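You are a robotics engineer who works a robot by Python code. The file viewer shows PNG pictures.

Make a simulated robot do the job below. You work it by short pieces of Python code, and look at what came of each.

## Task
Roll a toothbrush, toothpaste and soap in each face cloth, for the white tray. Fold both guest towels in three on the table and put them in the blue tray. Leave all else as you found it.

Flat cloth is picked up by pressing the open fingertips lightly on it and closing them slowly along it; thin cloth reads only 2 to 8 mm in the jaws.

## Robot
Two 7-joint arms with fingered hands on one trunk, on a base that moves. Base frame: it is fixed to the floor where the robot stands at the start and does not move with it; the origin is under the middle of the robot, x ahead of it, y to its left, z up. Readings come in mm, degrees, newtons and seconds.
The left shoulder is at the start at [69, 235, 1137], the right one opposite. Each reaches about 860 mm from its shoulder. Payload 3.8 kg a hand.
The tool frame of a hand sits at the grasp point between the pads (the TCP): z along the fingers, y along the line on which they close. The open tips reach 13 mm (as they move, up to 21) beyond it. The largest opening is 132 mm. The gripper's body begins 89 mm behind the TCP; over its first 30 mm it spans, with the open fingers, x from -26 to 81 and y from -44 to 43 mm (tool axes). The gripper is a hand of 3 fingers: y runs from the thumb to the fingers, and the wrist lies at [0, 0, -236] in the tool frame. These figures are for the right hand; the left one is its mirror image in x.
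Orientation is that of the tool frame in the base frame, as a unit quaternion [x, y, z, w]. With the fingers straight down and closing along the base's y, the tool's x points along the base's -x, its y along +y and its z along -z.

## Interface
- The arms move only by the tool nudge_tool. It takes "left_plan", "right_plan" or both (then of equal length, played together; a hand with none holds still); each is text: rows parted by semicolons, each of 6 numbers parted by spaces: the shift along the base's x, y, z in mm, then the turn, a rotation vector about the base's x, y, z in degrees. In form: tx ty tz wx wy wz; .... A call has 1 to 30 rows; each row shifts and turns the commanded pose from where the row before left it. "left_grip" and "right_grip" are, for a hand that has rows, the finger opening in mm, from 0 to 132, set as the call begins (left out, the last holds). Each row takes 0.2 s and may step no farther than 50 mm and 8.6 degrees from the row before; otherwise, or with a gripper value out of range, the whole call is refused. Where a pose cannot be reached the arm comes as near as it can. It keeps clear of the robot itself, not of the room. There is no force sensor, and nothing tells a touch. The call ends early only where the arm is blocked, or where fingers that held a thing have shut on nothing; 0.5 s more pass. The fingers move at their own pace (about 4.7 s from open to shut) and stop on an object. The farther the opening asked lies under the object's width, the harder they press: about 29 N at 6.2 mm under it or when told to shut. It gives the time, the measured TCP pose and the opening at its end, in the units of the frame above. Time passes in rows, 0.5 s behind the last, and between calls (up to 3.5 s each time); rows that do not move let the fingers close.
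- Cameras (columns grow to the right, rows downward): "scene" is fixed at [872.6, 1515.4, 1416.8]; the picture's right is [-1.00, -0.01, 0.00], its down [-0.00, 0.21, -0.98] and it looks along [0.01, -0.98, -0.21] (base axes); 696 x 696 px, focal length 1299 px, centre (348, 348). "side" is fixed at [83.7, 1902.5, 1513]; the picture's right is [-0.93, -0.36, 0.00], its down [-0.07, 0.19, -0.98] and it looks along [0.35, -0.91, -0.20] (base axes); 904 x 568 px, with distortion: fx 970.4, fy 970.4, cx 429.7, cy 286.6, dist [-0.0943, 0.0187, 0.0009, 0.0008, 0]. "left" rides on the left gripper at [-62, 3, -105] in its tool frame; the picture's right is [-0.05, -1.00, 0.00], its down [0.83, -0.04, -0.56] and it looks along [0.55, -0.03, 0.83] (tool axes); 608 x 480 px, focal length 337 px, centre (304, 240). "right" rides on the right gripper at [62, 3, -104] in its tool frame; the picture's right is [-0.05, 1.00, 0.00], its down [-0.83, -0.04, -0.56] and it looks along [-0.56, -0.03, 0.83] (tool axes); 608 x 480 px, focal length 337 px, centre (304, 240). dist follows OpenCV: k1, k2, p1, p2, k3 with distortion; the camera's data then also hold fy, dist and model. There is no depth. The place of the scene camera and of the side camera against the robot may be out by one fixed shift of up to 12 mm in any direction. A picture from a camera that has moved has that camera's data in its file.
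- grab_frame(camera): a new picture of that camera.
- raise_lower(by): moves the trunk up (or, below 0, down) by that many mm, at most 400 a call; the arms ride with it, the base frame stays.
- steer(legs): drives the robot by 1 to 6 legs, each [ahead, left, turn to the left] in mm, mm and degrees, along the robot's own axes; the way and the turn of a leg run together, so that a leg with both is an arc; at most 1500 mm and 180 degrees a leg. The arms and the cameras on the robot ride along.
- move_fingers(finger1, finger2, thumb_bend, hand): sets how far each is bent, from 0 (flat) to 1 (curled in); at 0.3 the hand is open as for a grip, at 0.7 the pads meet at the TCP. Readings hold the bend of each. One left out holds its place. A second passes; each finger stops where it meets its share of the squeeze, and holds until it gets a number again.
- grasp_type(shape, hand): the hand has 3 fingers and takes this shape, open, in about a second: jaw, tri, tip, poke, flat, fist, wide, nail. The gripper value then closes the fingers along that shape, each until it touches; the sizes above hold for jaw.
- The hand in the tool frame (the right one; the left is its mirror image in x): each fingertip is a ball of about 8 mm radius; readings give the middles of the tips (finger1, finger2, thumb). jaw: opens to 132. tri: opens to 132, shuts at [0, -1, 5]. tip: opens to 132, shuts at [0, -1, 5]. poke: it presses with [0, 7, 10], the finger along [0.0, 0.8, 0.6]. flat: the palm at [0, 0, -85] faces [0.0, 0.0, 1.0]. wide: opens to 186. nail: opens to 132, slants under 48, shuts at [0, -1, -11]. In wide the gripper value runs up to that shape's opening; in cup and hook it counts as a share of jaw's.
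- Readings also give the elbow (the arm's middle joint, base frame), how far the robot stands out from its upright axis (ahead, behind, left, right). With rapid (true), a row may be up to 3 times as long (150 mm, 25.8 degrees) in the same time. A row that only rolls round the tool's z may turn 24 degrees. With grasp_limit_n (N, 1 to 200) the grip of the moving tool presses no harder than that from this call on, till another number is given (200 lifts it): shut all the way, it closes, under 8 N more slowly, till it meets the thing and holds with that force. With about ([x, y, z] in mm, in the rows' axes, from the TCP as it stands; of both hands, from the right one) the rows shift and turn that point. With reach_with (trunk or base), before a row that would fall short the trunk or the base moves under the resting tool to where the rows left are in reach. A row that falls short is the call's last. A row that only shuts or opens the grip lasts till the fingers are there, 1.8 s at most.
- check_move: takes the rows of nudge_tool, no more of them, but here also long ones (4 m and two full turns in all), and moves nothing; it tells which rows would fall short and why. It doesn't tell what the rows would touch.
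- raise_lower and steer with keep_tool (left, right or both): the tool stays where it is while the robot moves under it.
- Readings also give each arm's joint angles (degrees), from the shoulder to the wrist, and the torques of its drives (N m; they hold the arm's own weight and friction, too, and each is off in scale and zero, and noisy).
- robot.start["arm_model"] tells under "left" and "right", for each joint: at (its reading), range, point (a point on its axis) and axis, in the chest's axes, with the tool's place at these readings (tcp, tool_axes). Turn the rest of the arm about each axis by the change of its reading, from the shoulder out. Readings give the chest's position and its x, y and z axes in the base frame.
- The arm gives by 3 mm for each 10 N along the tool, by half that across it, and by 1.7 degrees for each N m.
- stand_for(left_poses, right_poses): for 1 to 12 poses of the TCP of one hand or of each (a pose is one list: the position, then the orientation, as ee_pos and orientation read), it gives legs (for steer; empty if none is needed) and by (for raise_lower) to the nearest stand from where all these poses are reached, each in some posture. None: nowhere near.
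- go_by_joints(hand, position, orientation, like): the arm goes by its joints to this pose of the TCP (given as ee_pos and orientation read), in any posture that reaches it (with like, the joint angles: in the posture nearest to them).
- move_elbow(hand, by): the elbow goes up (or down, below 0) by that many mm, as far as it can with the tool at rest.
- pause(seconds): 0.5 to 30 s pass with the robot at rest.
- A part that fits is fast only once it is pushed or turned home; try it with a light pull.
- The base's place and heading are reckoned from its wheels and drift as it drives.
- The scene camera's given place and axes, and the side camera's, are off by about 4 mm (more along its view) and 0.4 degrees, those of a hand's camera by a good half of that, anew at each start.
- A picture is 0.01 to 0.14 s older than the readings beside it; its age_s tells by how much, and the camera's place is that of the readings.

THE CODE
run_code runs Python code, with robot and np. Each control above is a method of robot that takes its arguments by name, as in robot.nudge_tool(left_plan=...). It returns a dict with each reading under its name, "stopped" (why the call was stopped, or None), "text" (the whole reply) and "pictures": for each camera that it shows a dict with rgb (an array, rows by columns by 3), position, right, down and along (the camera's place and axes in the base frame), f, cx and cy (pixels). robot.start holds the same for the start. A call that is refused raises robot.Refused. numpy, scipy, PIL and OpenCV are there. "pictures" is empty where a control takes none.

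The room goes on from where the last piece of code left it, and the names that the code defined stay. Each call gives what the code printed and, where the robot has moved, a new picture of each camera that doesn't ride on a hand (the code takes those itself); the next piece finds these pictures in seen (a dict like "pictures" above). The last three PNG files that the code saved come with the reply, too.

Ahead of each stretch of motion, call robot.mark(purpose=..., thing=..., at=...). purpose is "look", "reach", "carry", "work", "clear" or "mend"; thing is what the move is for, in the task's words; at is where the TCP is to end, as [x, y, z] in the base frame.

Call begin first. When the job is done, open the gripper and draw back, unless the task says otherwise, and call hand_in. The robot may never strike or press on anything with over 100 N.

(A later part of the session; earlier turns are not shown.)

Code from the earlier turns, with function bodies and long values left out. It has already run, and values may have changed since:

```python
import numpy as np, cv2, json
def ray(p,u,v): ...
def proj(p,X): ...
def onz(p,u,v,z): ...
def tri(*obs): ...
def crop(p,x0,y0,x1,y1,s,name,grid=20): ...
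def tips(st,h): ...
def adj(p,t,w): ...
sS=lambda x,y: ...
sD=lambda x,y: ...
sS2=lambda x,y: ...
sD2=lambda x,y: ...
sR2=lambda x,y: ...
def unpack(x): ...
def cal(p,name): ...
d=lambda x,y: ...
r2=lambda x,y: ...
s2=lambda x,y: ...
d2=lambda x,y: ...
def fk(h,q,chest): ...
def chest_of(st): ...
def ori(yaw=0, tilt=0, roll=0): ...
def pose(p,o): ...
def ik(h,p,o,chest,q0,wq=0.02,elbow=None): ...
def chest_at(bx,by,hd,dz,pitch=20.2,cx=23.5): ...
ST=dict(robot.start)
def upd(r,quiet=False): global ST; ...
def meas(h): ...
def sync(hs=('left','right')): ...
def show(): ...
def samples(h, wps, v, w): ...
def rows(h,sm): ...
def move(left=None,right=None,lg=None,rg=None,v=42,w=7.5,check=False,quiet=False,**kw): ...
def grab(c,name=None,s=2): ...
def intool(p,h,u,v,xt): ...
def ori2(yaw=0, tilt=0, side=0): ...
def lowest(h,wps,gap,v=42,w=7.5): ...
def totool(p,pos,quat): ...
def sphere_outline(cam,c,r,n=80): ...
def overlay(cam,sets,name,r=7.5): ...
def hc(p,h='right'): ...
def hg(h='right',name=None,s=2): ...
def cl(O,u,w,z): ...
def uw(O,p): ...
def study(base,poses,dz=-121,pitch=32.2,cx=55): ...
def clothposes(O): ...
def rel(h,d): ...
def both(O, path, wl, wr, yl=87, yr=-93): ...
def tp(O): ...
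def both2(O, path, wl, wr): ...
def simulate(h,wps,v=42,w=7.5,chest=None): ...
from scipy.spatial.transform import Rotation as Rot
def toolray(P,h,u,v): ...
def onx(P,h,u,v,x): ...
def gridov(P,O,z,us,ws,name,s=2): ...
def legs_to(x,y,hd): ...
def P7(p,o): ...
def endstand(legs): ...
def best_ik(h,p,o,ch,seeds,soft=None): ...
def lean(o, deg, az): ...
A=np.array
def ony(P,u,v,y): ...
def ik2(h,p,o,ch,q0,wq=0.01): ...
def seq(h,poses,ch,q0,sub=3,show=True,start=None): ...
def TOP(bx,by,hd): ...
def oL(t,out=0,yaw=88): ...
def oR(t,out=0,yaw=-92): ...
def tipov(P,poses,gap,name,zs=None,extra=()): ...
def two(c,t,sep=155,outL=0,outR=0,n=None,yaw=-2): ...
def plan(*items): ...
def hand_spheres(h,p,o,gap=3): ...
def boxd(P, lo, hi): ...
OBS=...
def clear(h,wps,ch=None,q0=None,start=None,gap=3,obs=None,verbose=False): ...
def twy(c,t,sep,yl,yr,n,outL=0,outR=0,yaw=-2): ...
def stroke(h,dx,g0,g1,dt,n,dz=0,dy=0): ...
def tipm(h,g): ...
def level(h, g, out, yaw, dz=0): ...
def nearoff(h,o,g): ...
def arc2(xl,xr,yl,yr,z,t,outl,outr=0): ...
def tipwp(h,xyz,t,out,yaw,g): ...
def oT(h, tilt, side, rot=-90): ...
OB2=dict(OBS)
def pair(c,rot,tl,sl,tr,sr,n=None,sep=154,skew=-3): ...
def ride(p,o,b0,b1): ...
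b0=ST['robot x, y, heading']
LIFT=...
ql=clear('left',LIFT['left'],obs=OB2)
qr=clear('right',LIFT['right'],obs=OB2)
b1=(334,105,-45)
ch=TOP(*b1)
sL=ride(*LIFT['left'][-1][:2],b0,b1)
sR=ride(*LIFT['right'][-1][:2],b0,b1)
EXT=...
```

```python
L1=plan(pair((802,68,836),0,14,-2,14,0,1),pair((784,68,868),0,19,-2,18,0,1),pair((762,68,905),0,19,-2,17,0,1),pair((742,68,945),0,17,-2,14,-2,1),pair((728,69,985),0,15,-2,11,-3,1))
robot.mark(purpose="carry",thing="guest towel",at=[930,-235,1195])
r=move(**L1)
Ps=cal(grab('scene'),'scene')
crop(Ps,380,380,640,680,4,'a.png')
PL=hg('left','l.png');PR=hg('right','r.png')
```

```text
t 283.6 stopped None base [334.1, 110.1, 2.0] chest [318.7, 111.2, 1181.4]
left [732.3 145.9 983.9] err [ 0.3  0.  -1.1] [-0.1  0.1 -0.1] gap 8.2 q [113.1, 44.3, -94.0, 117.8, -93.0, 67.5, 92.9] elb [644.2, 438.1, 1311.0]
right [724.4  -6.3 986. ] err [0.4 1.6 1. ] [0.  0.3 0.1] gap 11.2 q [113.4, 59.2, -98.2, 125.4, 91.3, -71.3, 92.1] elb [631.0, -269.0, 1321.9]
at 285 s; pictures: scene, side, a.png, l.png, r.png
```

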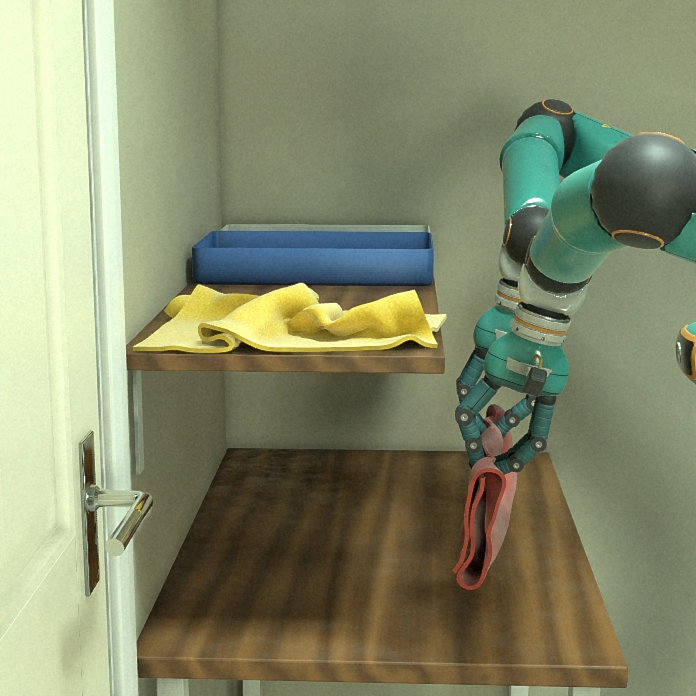

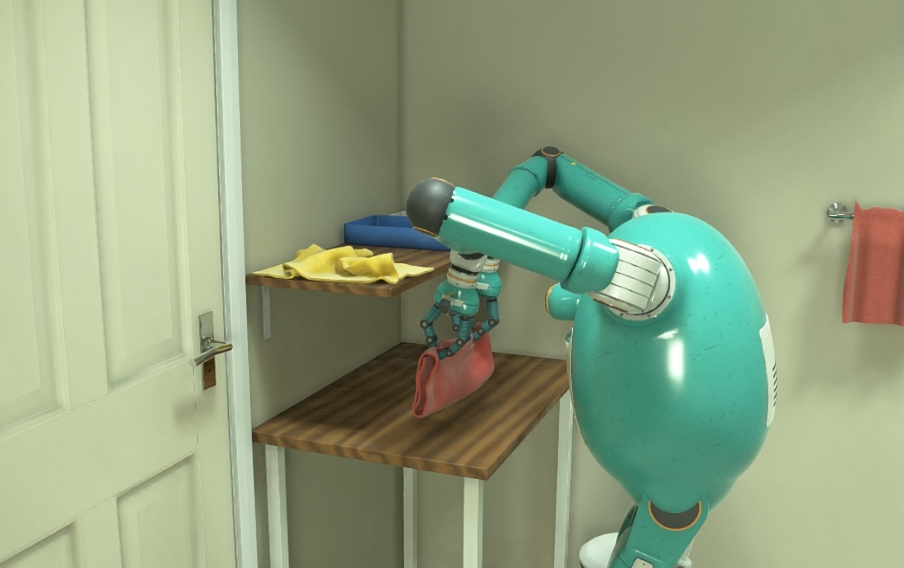

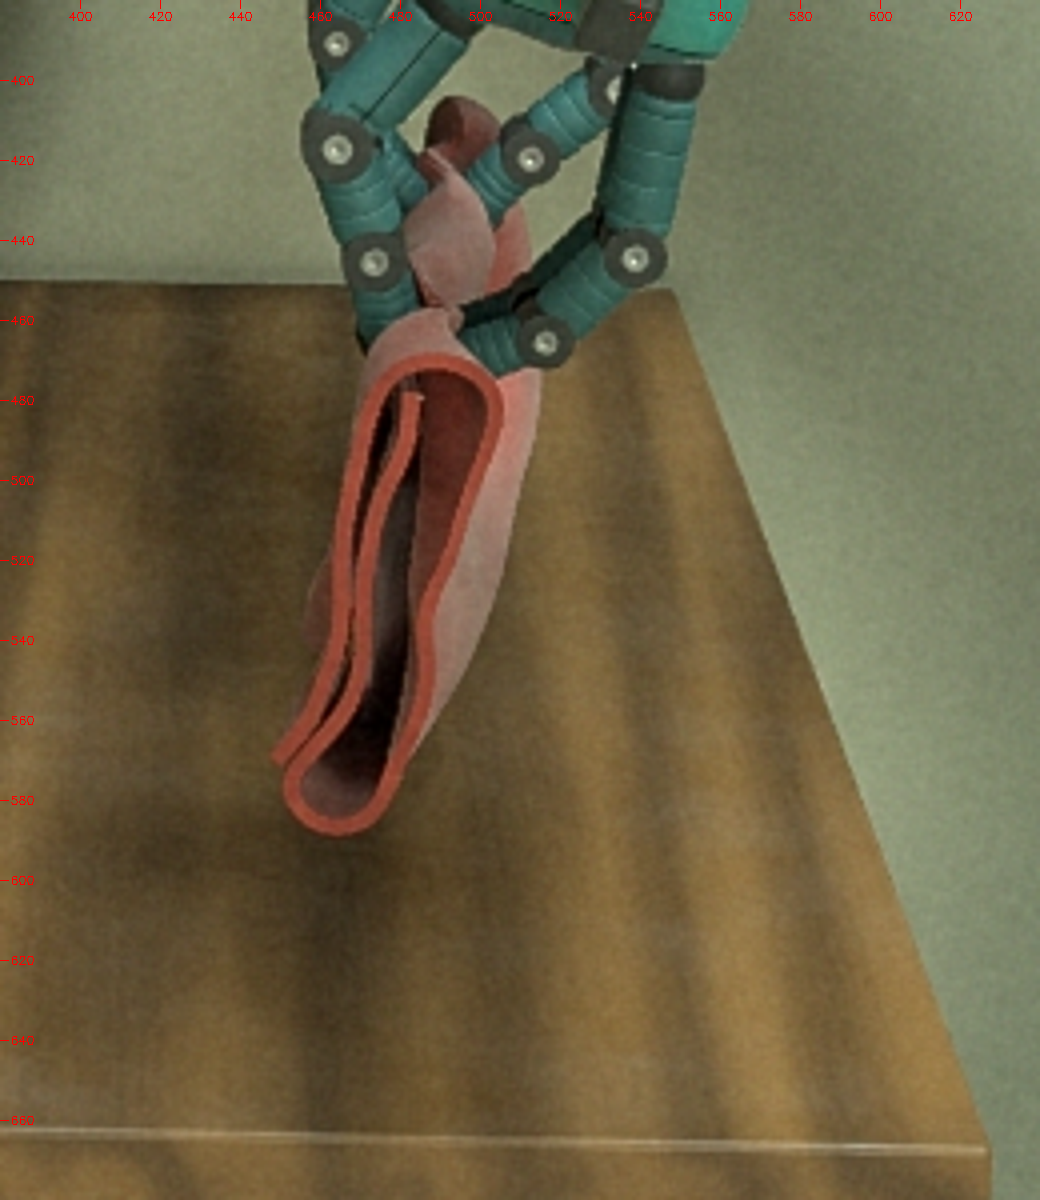

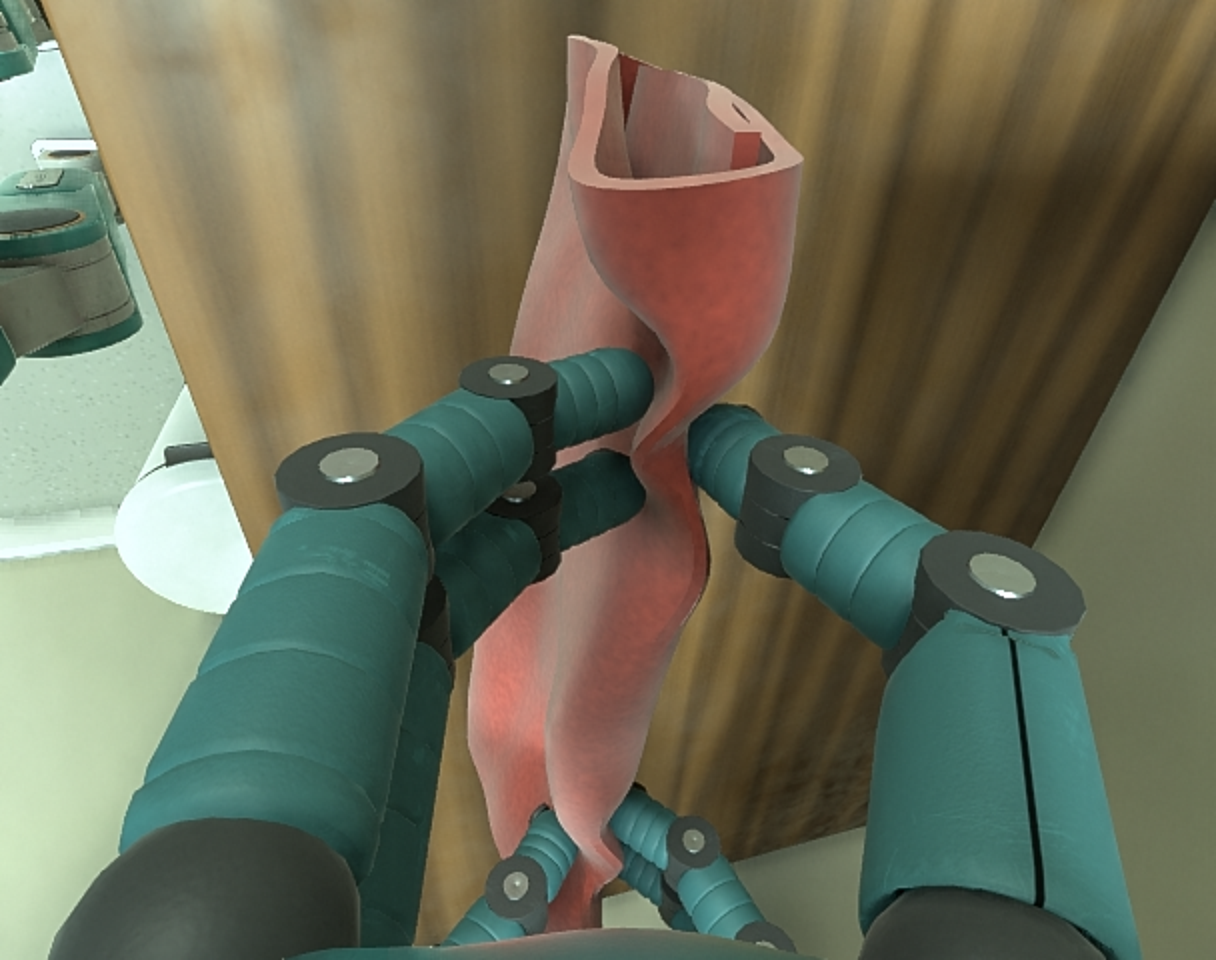

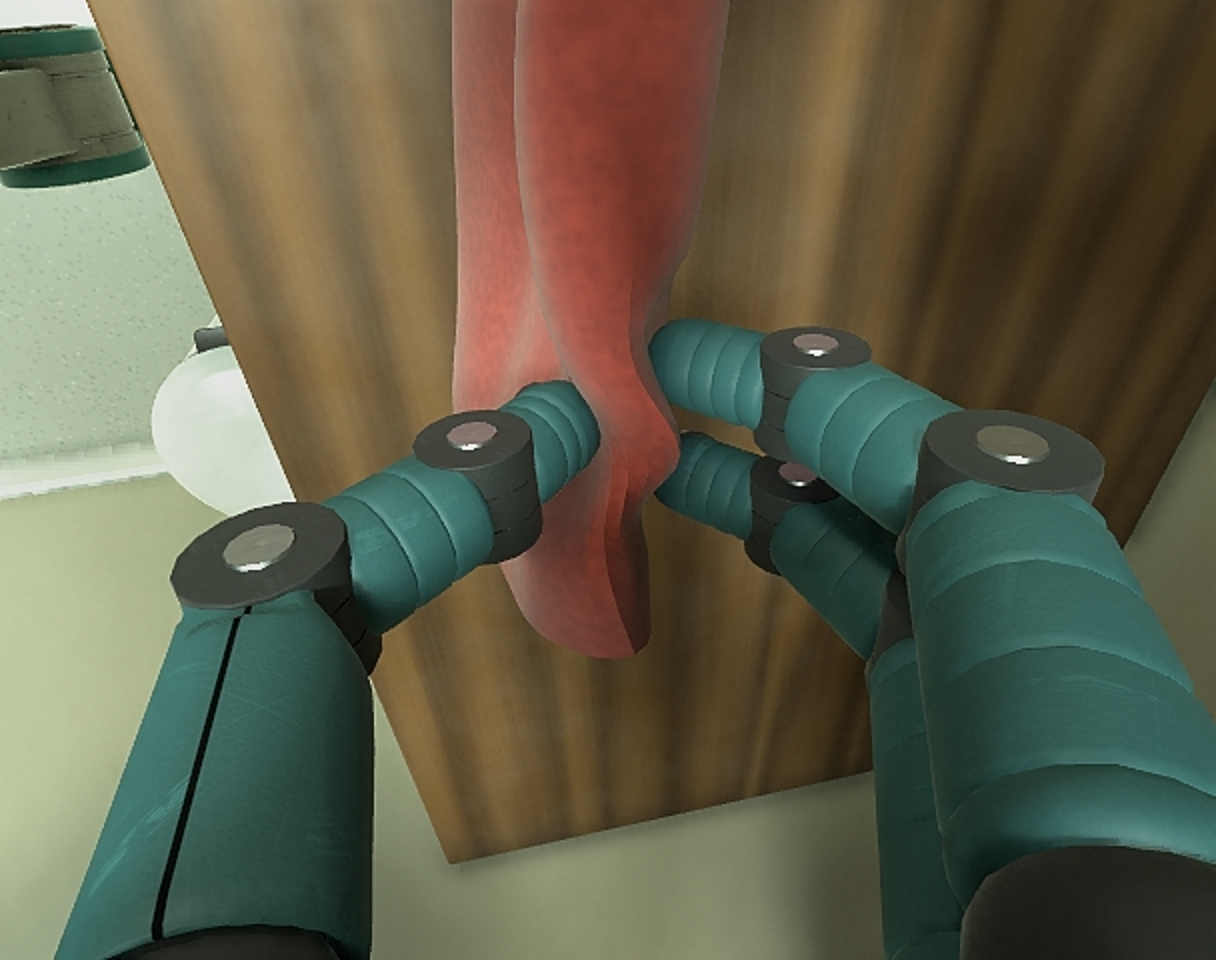

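```python
L2=plan(pair((716,70,1075),2,13,-2,10,-3,2),pair((708,70,1210),3,17,-1,16,-2,3),pair((712,66,1300),0,26,2,25,3,2),pair((735,56,1345),-6,34,6,32,9,2))
ql=clear('left',L2['left'],obs=OB2);qr=clear('right',L2['right'],obs=OB2)
r=move(**L2,check=True)
```

```text
l [ 717.  147. 1075.] step 46/1.4 e 0.0 m 28 [121.  48. -87. 116. -78.  75.  89.] el [ 620.  447. 1356.] {'shelf': 37, 'yel': 25}
  l [ 708.  147. 1210.] step 45/1.4 e 0.0 m 27 [133.  51. -79. 107. -66.  88.  83.] el [ 581.  443. 1414.] {'yel': 29}
  l [ 716.  143. 1300.] step 45/4.8 e 0.0 m 20 [141.  49. -77.  98. -68.  95.  77.] el [ 555.  424. 1447.] {}
  l [ 747.  132. 1345.] step 28/4.7 e 0.0 m 19 [144.  46. -78.  91. -74.  96.  68.] el [ 548.  406. 1458.] {}
  r [ 715.   -7. 1075.] step 45/1.1 e 0.0 m 20 [122.  64. -92. 124. 105. -79.  84.] el [ 603. -281. 1360.] {'shelf': 35, 'yel': 38}
  r [ 708.   -7. 1210.] step 45/2.1 e 0.0 m 25 [134.  68. -84. 116. 116. -90.  77.] el [ 561. -286. 1406.] {'yel': 41}
  r [ 708.  -11. 1300.] step 45/5.0 e 0.0 m 20 [141.  71. -80. 111. 116. -95.  76.] el [ 531. -295. 1426.] {}
  r [ 723.  -20. 1345.] step 24/4.6 e 0.0 m 21 [144.  73. -78. 108. 112. -94.  76.] el [ 517. -304. 1429.] {}
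9 rows: every row is in reach
left fingertips at the last pose, as now bent (base frame): [[749.0, 144.0, 1341.0], [748.0, 120.0, 1339.0], [766.0, 129.0, 1353.0]]
right fingertips at the last pose, as now bent (base frame): [[737.0, -8.0, 1351.0], [736.0, -32.0, 1348.0], [715.0, -17.0, 1336.0]]
at 285 s; pictures: scene, side
```

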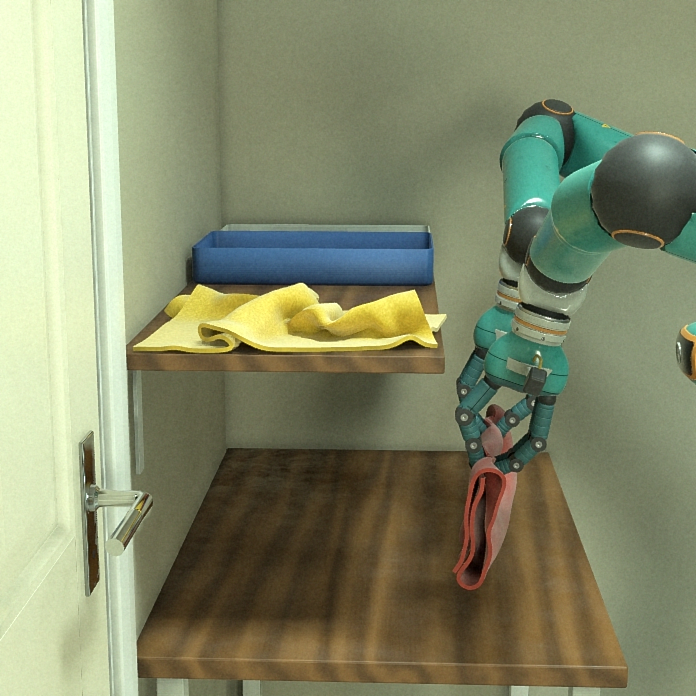

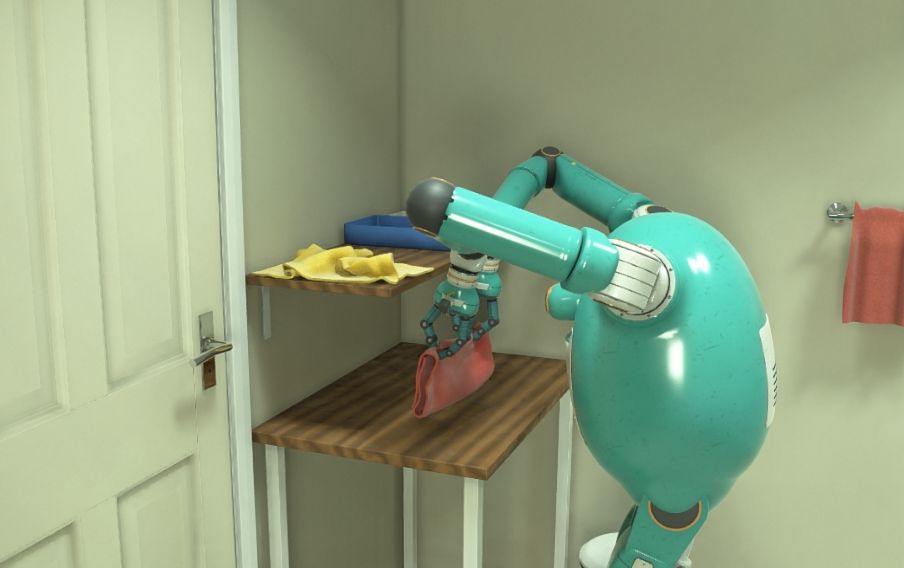

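```python
robot.mark(purpose="carry",thing="guest towel",at=[930,-235,1195])
r=move(**L2)
if not r['stopped']:
    r=robot.steer(legs=legs_to(334,106,-45));upd(r);sync()
Ps=cal(grab('scene'),'scene')
PL=hg('left','l.png');PR=hg('right','r.png')
```

```text
t 287.5 stopped None base [333.9, 110.1, 2.0] chest [317.6, 111.0, 1181.6]
left [ 745.8  131.3 1344.7] err [-1.2 -0.8 -0.3] [ 0.1  0.2 -0.1] gap 8.3 q [143.5, 46.2, -77.1, 91.0, -74.6, 96.5, 67.9] elb [549.8, 404.9, 1457.1]
right [ 722.4  -18.4 1346. ] err [-0.6  1.7  1. ] [0.  0.2 0.4] gap 9.9 q [143.1, 72.7, -77.8, 107.4, 112.5, -94.2, 76.1] elb [517.8, -303.3, 1428.9]
t 294.1 stopped stopped in leg 1: the robot was blocked (the scanner: something stands in the base's way); the commanded pose is now the measured one base [336.5, 111.3, -36.1] chest [320.7, 117.7, 1181.8]
left [ 671.8 -128.8 1344.3] err [ -75.2 -260.9   -0.7] [  0.1   0.  -37.8] gap 8.2 q [143.5, 46.3, -77.2, 91.3, -74.9, 96.3, 68.3] elb [684.1, 207.9, 1456.8]
right [ 561.2 -233.2 1345.9] err [-161.8 -213.1    0.9] [ -0.1   0.  -37.6] gap 9.5 q [143.1, 72.7, -77.8, 107.5, 112.2, -94.1, 76.2] elb [224.9, -331.9, 1429.0]
at 294 s; pictures: scene, side, l.png, r.png
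```

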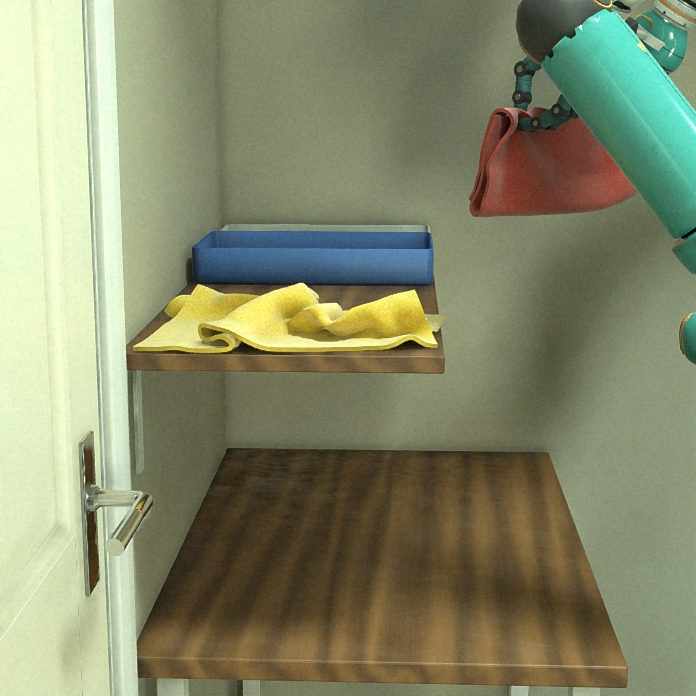

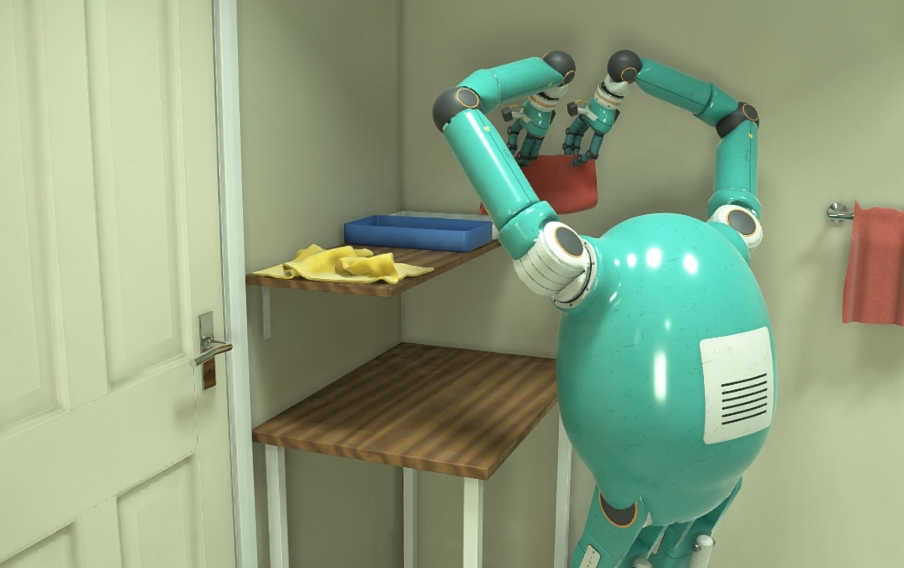

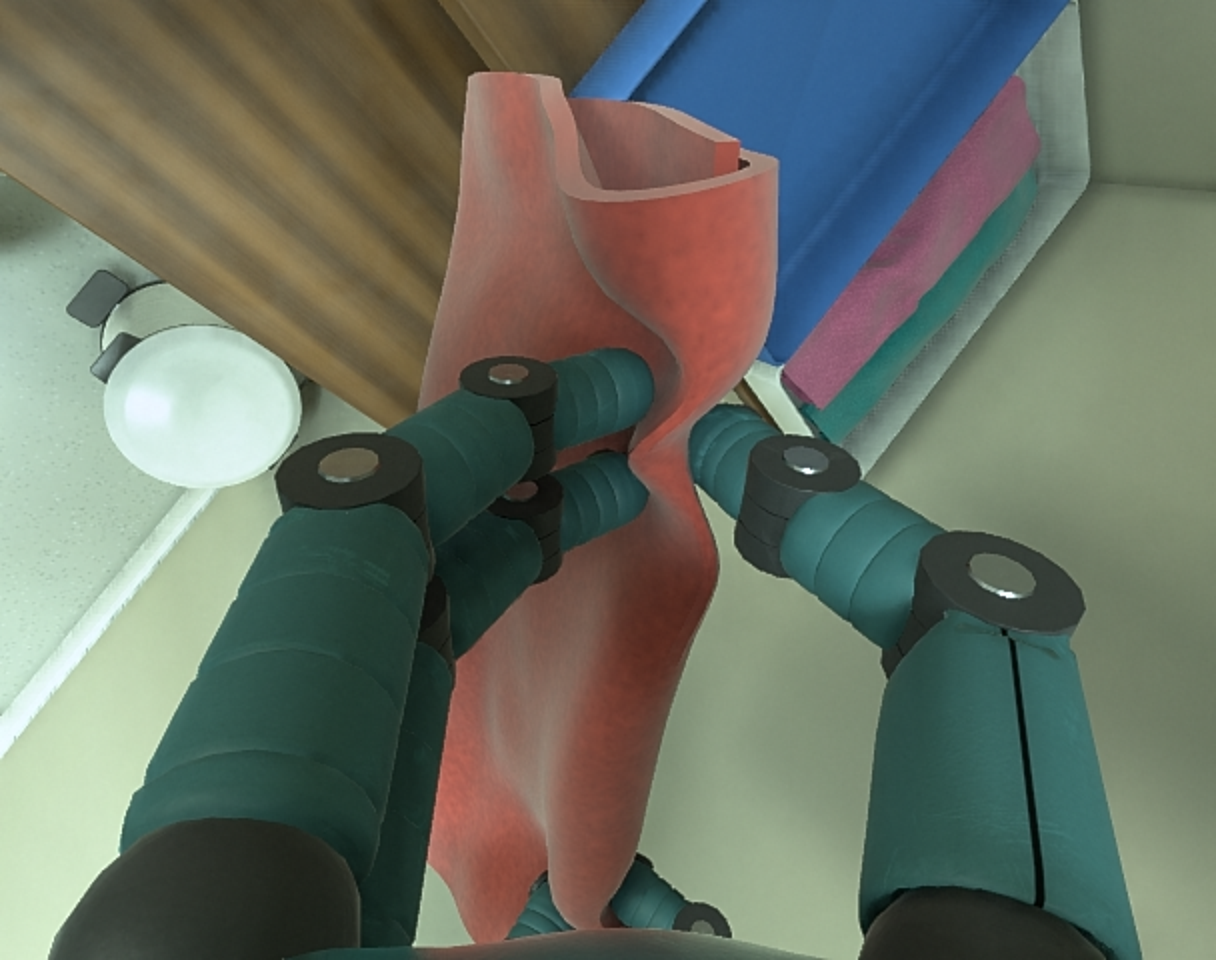

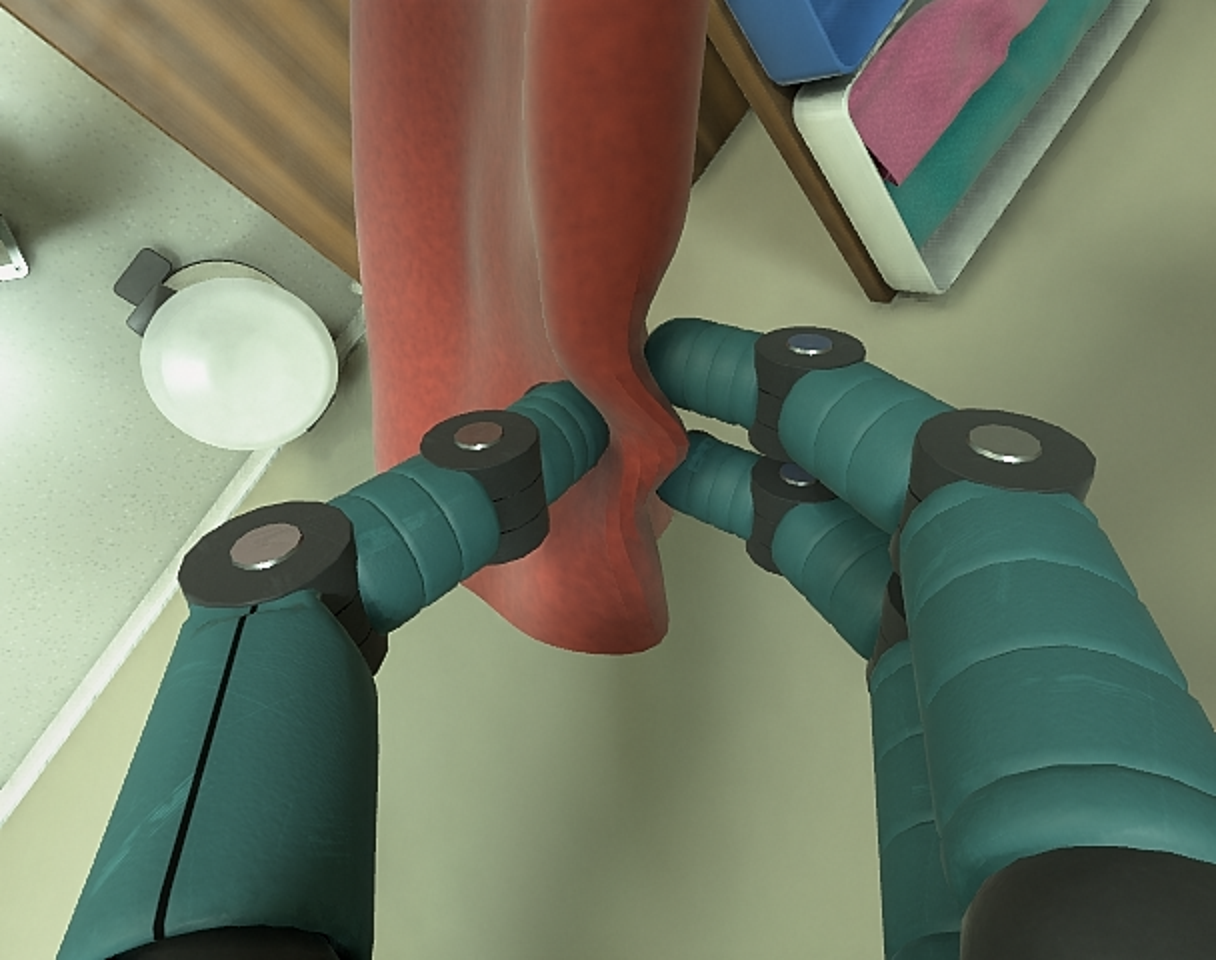

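```python
ch=chest_of(ST)
for h,x in (('left',1006),('right',852)):
    row=[]
    for y,z in ((-225,1335),(-285,1275),(-262,1235),(-232,1195)):
        best=[]
        for tilt in ((25,38,50) if h=='left' else (20,30,40)):
            s_=None
            for side in range(0,62,3):
                q,e,m,el,wr=ik2(h,A([x,y,z]),oT(h,tilt,side,-88.6),ch,ST[h+'_joint angles'])
                if e<1 and m>12: s_=side;break
            best.append(s_)
        row.append(best)
    print(h,row)
Pd=cal(grab('side'),'side')
print(np.round(tri((Ps,471,212),(Pd,481,213))[0]),np.round(tri((Ps,500,109),(Pd,505,165))[0]))
```

```text
left [[51, 33, 18], [None, 42, 24], [45, 27, 12], [27, 12, 3]]
right [[30, 27, 24], [24, 21, 18], [18, 15, 15], [15, 12, 9]]
[ 744. -128. 1232.] [ 705. -169. 1348.]
at 294 s; pictures: none, as the robot has not moved
```

```python
E1=plan(pair((760,-205,1345),-66,41,13,36,17,4),pair((860,-220,1342),-81,47,18,39,23,3),pair((930,-228,1338),-88.6,50,22,40,27,2))
ql=clear('left',E1['left'],obs=OB2,gap=10);qr=clear('right',E1['right'],obs=OB2,gap=10)
r=move(**E1,check=True)
```

```text
l [ 832. -177. 1345.] step 42/5.0 e 0.0 m 35 [131.  51. -78.  78. -86.  80.  31.] el [ 737.  218. 1407.] {}
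  l [ 937. -212. 1342.] step 37/4.5 e 0.0 m 48 [122.  48. -75.  58. -85.  67.   1.] el [ 758.  196. 1367.] {}
  l [1007. -230. 1338.] step 36/3.0 e 0.0 m 25 [119.  37. -70.  27. -80.  64. -26.] el [ 743.  137. 1347.] {}
  r [ 688. -233. 1345.] step 32/4.9 e 0.0 m 25 [142.  52. -85.  89.  99. -90.  93.] el [ 327. -284. 1447.] {}
  r [ 783. -228. 1342.] step 32/4.2 e 0.0 m 27 [141.  34. -91.  67.  92. -88.  99.] el [ 410. -220. 1437.] {}
  r [ 853. -226. 1338.] step 35/3.0 e 0.0 m 29 [138.  16. -93.  37.  90. -86.  92.] el [ 472. -151. 1399.] {}
9 rows: every row is in reach
left fingertips at the last pose, as now bent (base frame): [[1020.0, -229.0, 1338.0], [997.0, -236.0, 1332.0], [1008.0, -247.0, 1352.0]]
right fingertips at the last pose, as now bent (base frame): [[866.0, -235.0, 1346.0], [844.0, -243.0, 1339.0], [854.0, -220.0, 1330.0]]
at 294 s; pictures: scene, side
```

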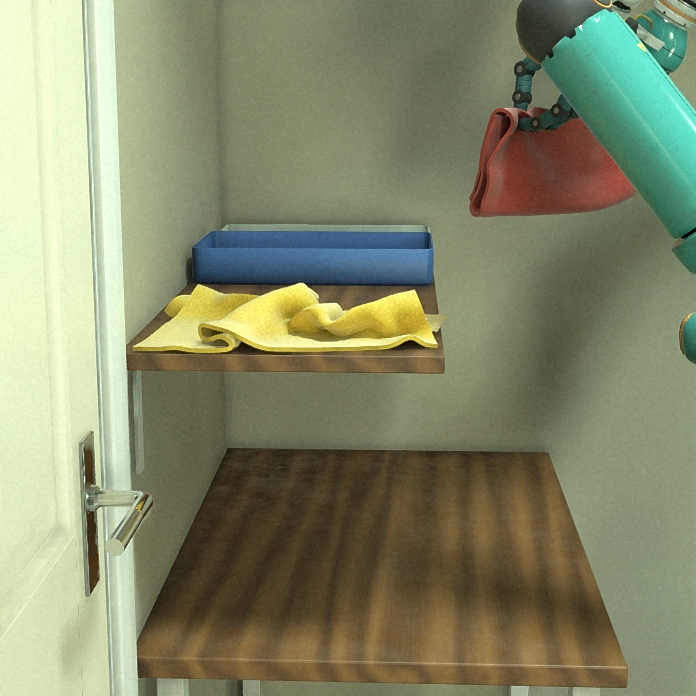

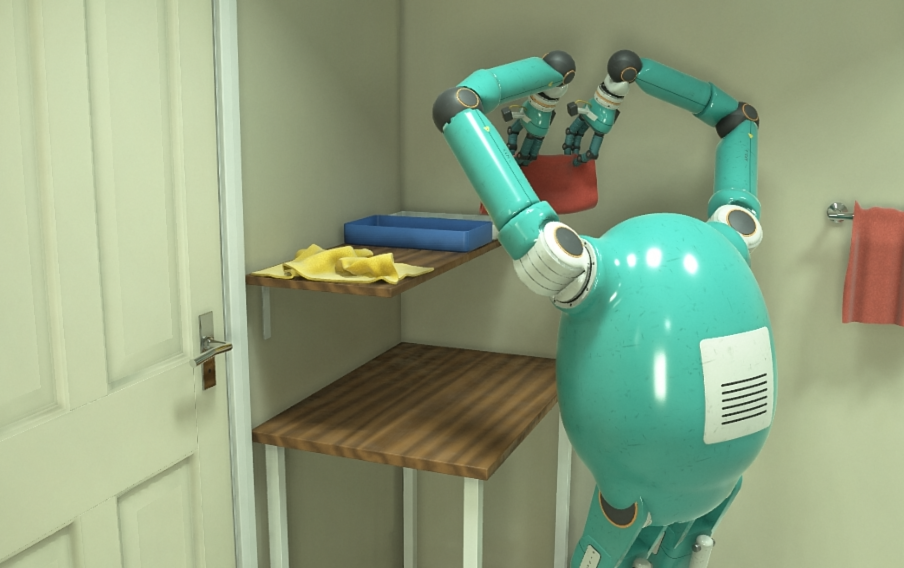

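```python
robot.mark(purpose="carry",thing="guest towel",at=[930,-235,1195])
r=move(**E1)
Ps=cal(grab('scene'),'scene');Pd=cal(grab('side'),'side')
crop(Ps,160,60,480,320,4,'a.png')
PL=hg('left','l.png');PR=hg('right','r.png')
```

```text
t 296.5 stopped None base [336.4, 111.3, -36.1] chest [319.7, 117.9, 1181.8]
left [1005.5 -230.  1338. ] err [-1.5  0.1  0. ] [ 0.  -0.2 -0. ] gap 8.3 q [119.0, 36.8, -69.4, 28.1, -80.3, 64.3, -26.1] elb [743.9, 137.9, 1346.0]
right [ 852.6 -226.  1337.8] err [-0.4 -0.1 -0.2] [-0.1 -0.2  0. ] gap 9.4 q [137.7, 16.4, -91.0, 37.7, 87.9, -86.8, 92.4] elb [473.0, -152.1, 1397.1]
at 298 s; pictures: scene, side, a.png, l.png, r.png
```

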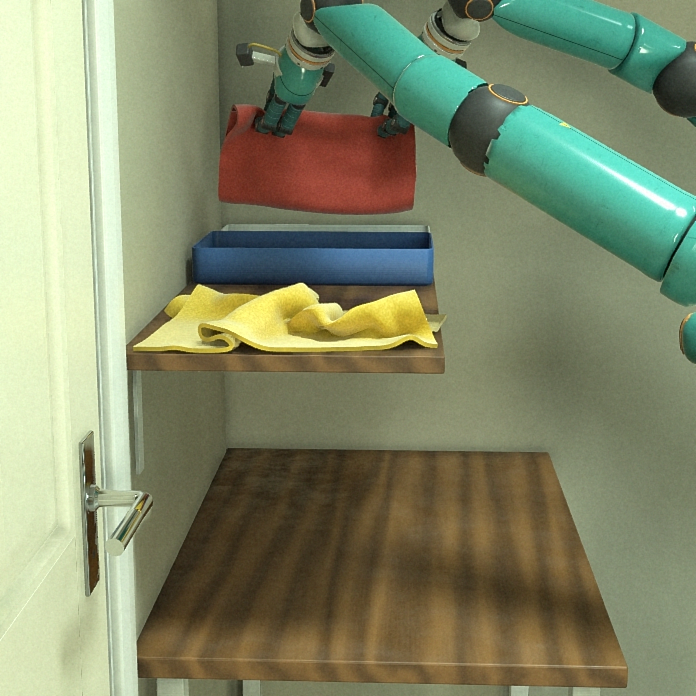

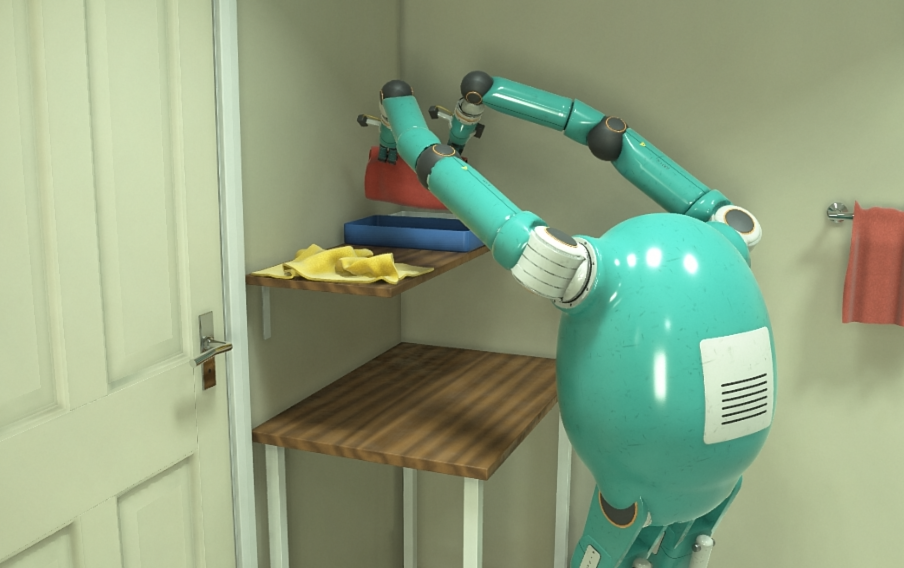

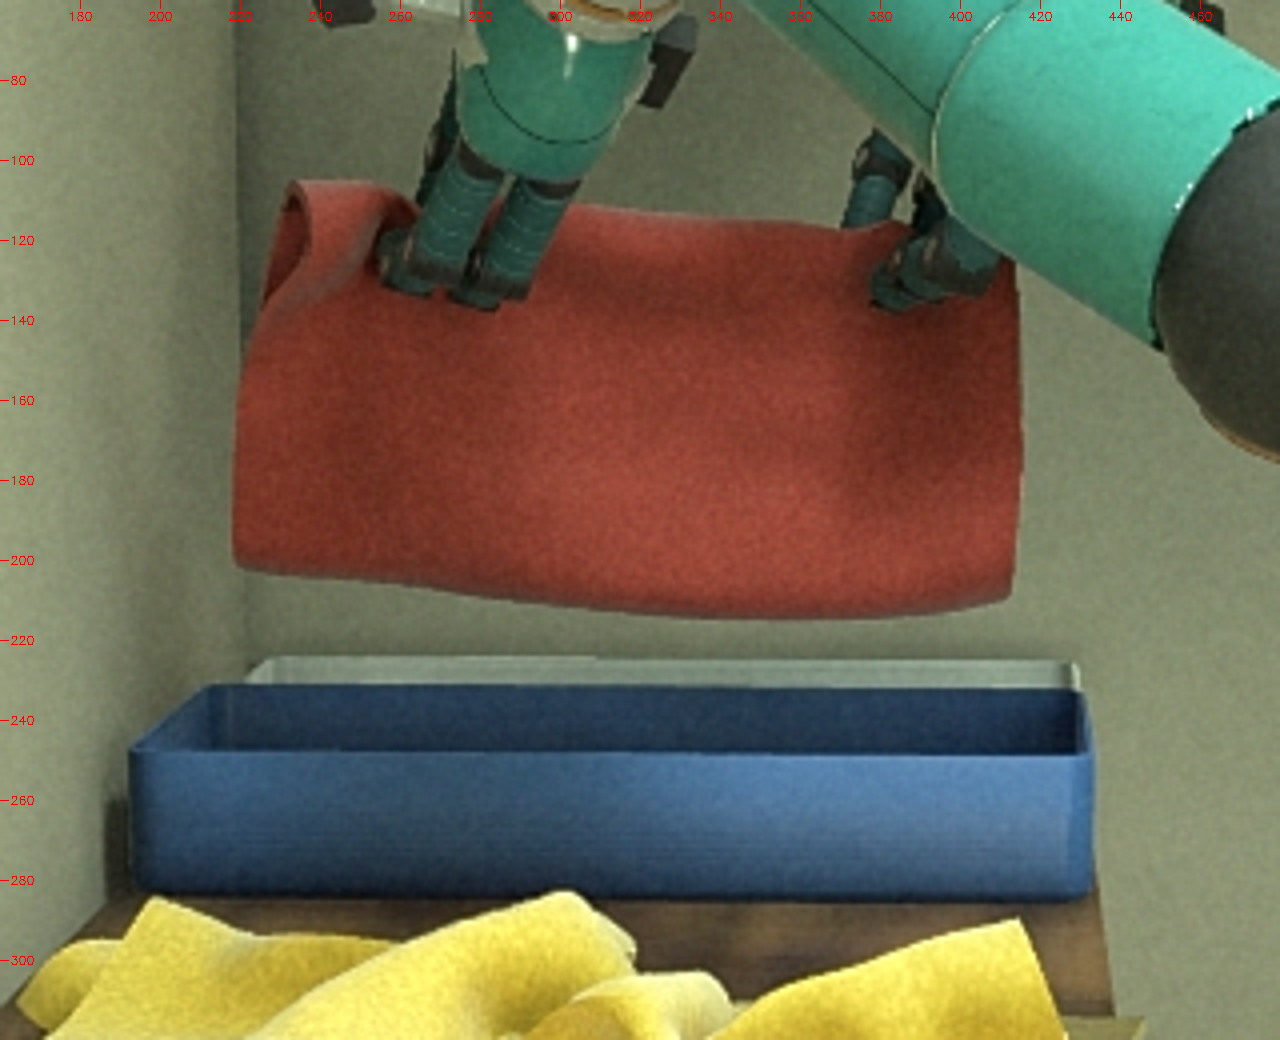

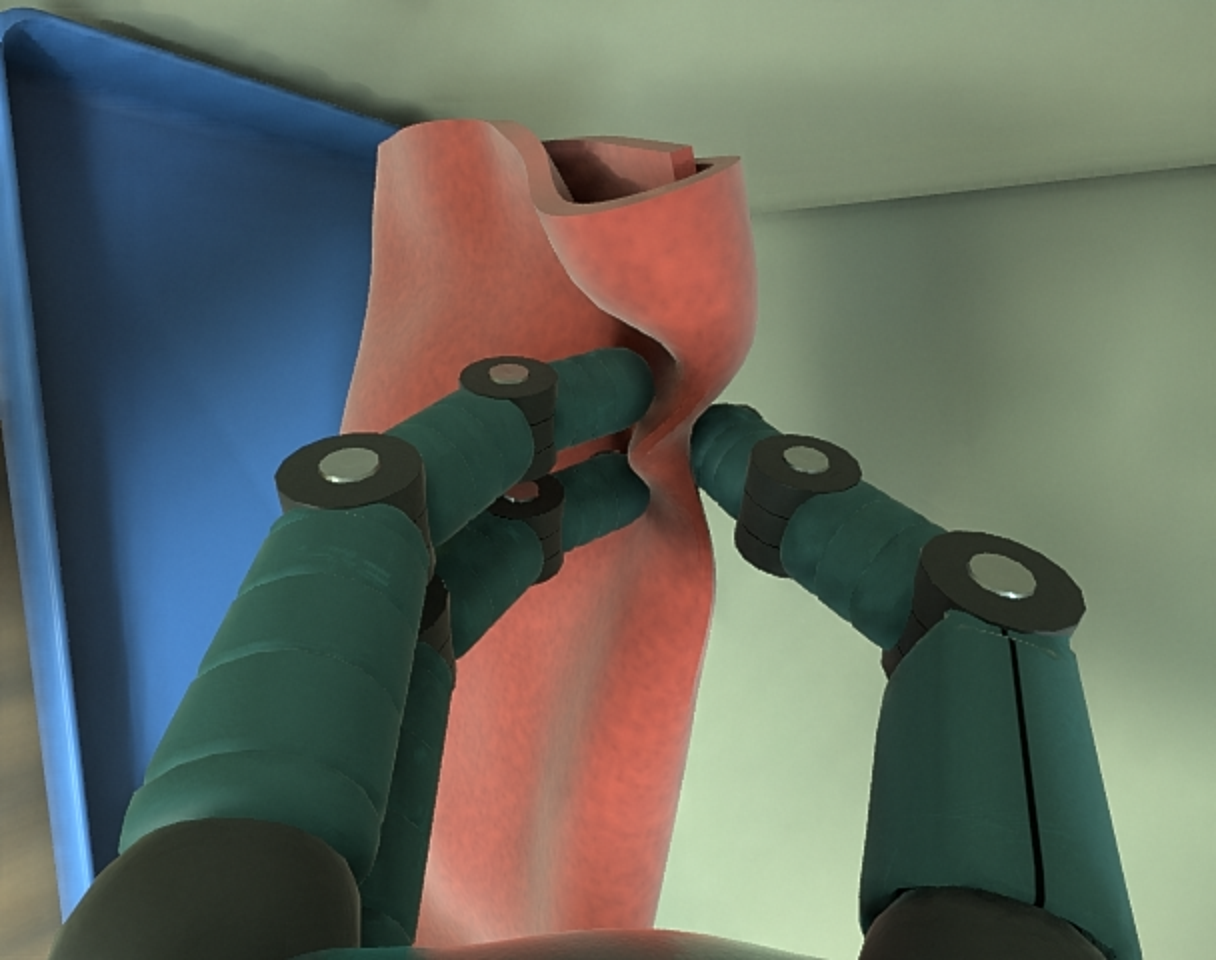

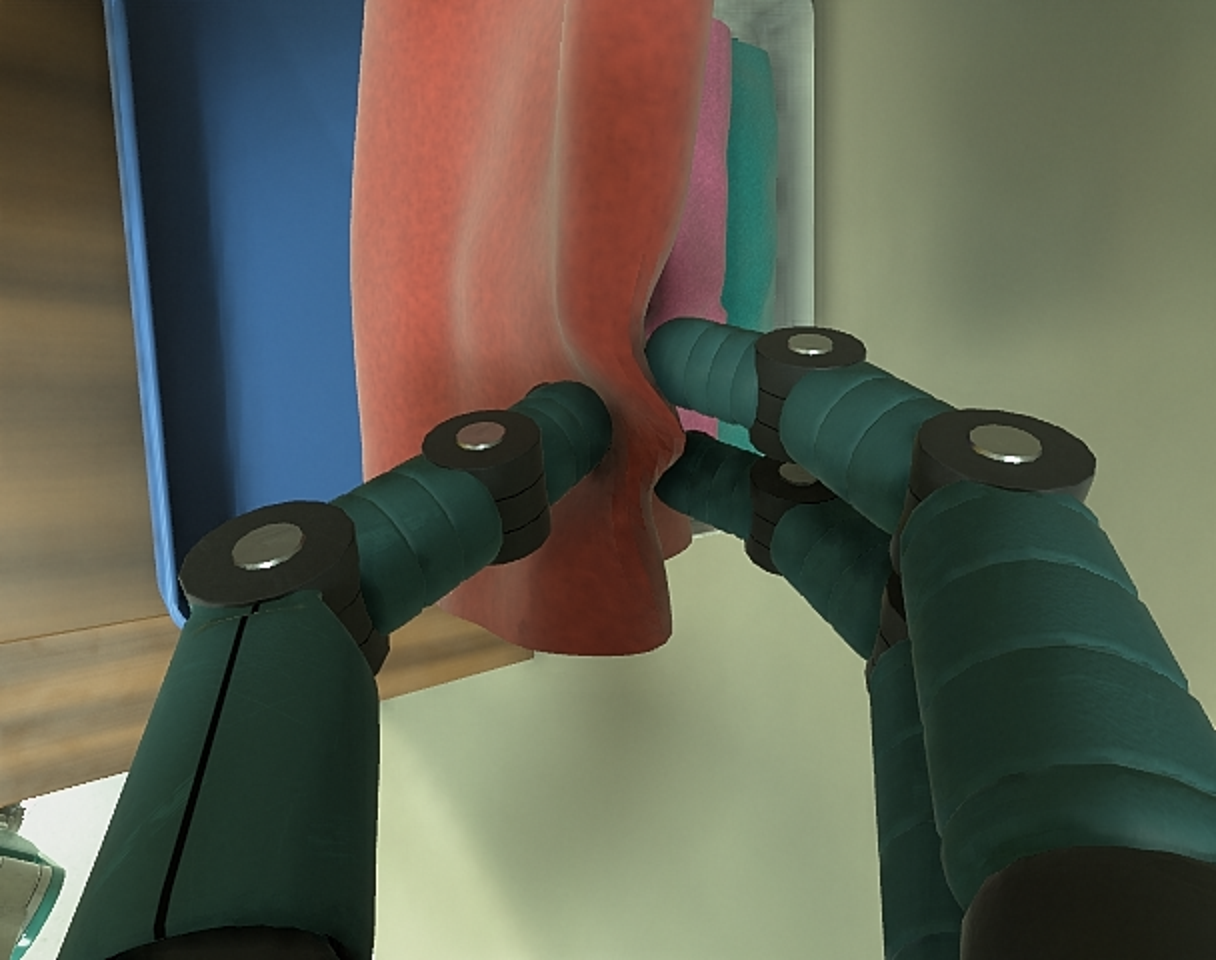

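```python
print('rim L',[np.round(onz(PL,*uv,1181)) for uv in [(4,25),(10,6),(100,32),(200,64),(15,200),(35,450)]])
print('rim R',[np.round(onz(PR,*uv,1181)) for uv in [(54,3),(68,150),(81,295)]])
print('far bottom corner',tri((Ps,218,200),(PL,189,73)),tri((Ps,218,200),(Pd,365,197)))
print('near bottom',np.round(ony(Ps,412,208,-270)),np.round(ony(Ps,340,214,-265)))
for z in (1225,1235): print(z,[np.round(onz(PR,*uv,z)) for uv in [(182,3),(176,120),(182,238)]],[np.round(onz(PL,*uv,z)) for uv in [(189,73),(185,150),(171,215)]])
print('tray by scene',np.round(onz(Ps,193,247,1181)),np.round(onz(Ps,433,249,1181)),np.round(onz(Ps,212,231,1181)),np.round(onz(Ps,429,232,1181)))
for h in ('left','right'): print(h,np.round(tips(ST,h),1),[np.round(proj(Ps,t)) for t in tips(ST,h)])
```

```text
rim L [array([1093., -177., 1181.]), array([1103., -180., 1181.]), array([1103., -222., 1181.]), array([1101., -289., 1181.]), array([1006., -171., 1181.]), array([ 852., -162., 1181.])]
rim R [array([ 979., -170., 1181.]), array([ 896., -167., 1181.]), array([ 806., -164., 1181.])]
far bottom corner (array([1078.5, -245. , 1236.8]), [array([1. , 0.2]), array([ 0. , -2.8])]) (array([1080.2, -246.6, 1238.1]), [array([-0.1, -0.9]), array([0.1, 0.4])])
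near bottom [ 815. -270. 1224.] [ 914. -265. 1216.]
1225 [array([ 976., -229., 1225.]), array([ 909., -219., 1225.]), array([ 839., -216., 1225.])] [array([1080., -252., 1225.]), array([1036., -247., 1225.]), array([ 997., -236., 1225.])]
1235 [array([ 971., -225., 1235.]), array([ 907., -216., 1235.]), array([ 840., -213., 1235.])] [array([1078., -246., 1235.]), array([1035., -241., 1235.]), array([ 998., -230., 1235.])]
tray by scene [1107. -183. 1181.] [ 790. -166. 1181.] [1102. -357. 1181.] [ 787. -348. 1181.]
left [[1018.1 -228.7 1337.2]
 [ 995.5 -234.6 1331.6]
 [1006.7 -246.7 1351.9]] [array([261., 126.]), array([279., 130.]), array([271., 114.])]
right [[ 865.9 -235.5 1347. ]
 [ 844.  -241.8 1338.4]
 [ 854.6 -219.7 1329.9]] [array([375., 118.]), array([392., 125.]), array([384., 132.])]
at 298 s; pictures: none, as the robot has not moved
```

```python
OB2.update(tl=([0,-168,1130],[316,-162,1181]),tn=([0,-343,1130],[6,-162,1181]),tf=([310,-343,1130],[316,-162,1181]),tr=([0,-530,1130],[316,-339,1183]))
def tp(yl,zl,tl,sl,yr,zr,tr,sr,n=1,xl=1007,xr=853): return (A([xl,yl,zl]),oT('left',tl,sl,-88.6),n),(A([xr,yr,zr]),oT('right',tr,sr,-88.6),n)
D1=plan(tp(-262,1312,50,25,-262,1318,41,25),tp(-290,1280,50,28,-295,1288,42,22),tp(-309,1256,50,29,-318,1266,42,20),tp(-311,1243,50,28,-320,1253,42,19))
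D2=plan(tp(-290,1233,45,27,-294,1242,38,18),tp(-264,1217,38,26,-264,1223,33,17),tp(-244,1198,32,24,-240,1200,28,15),tp(-233,1185,28,23,-227,1186,24,14))
ql=clear('left',D1['left']+D2['left'],obs=OB2,gap=10);qr=clear('right',D1['right']+D2['right'],obs=OB2,gap=10)
r=move(left=D1['left']+D2['left'],right=D1['right']+D2['right'],check=True)
```

```text
l [1007. -262. 1312.] step 41/3.0 e 0.0 m 23 [118.  31. -71.  25. -83.  60. -24.] el [ 733.  112. 1333.] {}
  l [1007. -290. 1280.] step 43/3.0 e 0.0 m 22 [116.  28. -74.  24. -86.  55. -19.] el [ 727.   93. 1317.] {}
  l [1007. -309. 1256.] step 31/1.0 e 0.1 m 14 [115.  21. -74.  16. -86.  52. -22.] el [ 710.   66. 1303.] {}
  l [1007. -311. 1243.] step 13/1.0 e 0.0 m 16 [114.  22. -74.  18. -85.  51. -21.] el [ 717.   70. 1297.] {}
  l [1007. -290. 1233.] step 23/5.1 e 0.0 m 23 [114.  26. -76.  25. -86.  56. -20.] el [ 731.   88. 1301.] {}
  l [1007. -264. 1217.] step 31/7.0 e 0.0 m 26 [114.  29. -78.  28. -86.  62. -21.] el [ 738.   99. 1304.] {'tl': 44}
  l [1007. -244. 1198.] step 28/6.3 e 0.0 m 24 [113.  28. -78.  26. -86.  67. -26.] el [ 737.   97. 1301.] {'shelf': 44, 'tl': 23}
  l [1007. -233. 1185.] step 17/4.1 e 0.0 m 20 [113.  27. -78.  22. -85.  70. -29.] el [ 733.   90. 1298.] {'shelf': 32, 'tl': 10}
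  r [ 853. -262. 1318.] step 41/2.3 e 0.0 m 29 [135.  18. -93.  38.  87. -86.  91.] el [ 475. -169. 1387.] {}
  r [ 853. -295. 1288.] step 45/3.2 e 0.0 m 30 [132.  19. -95.  38.  85. -85.  91.] el [ 480. -183. 1373.] {}
  r [ 853. -318. 1266.] step 32/2.0 e 0.0 m 31 [129.  19. -96.  37.  85. -84.  90.] el [ 484. -191. 1360.] {}
  r [ 853. -320. 1253.] step 13/1.0 e 0.0 m 31 [128.  19. -96.  38.  85. -84.  91.] el [ 487. -193. 1355.] {}
  r [ 853. -294. 1242.] step 28/4.1 e 0.0 m 29 [128.  17. -95.  36.  87. -86.  92.] el [ 491. -183. 1352.] {}
  r [ 853. -264. 1223.] step 36/5.1 e 0.0 m 27 [128.  15. -92.  36.  90. -88.  95.] el [ 496. -177. 1347.] {}
  r [ 853. -240. 1200.] step 33/5.3 e 0.0 m 26 [126.  13. -91.  34.  92. -89.  96.] el [ 503. -169. 1336.] {'tl': 28}
  r [ 853. -227. 1186.] step 19/4.1 e 0.0 m 25 [125.  11. -89.  32.  94. -90.  96.] el [ 507. -166. 1329.] {'shelf': 37, 'tl': 13}
8 rows: every row is in reach
left fingertips at the last pose, as now bent (base frame): [[1020.0, -231.0, 1186.0], [997.0, -236.0, 1178.0], [1008.0, -254.0, 1192.0]]
right fingertips at the last pose, as now bent (base frame): [[866.0, -240.0, 1189.0], [842.0, -242.0, 1184.0], [854.0, -219.0, 1179.0]]
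at 298 s; pictures: scene, side
```

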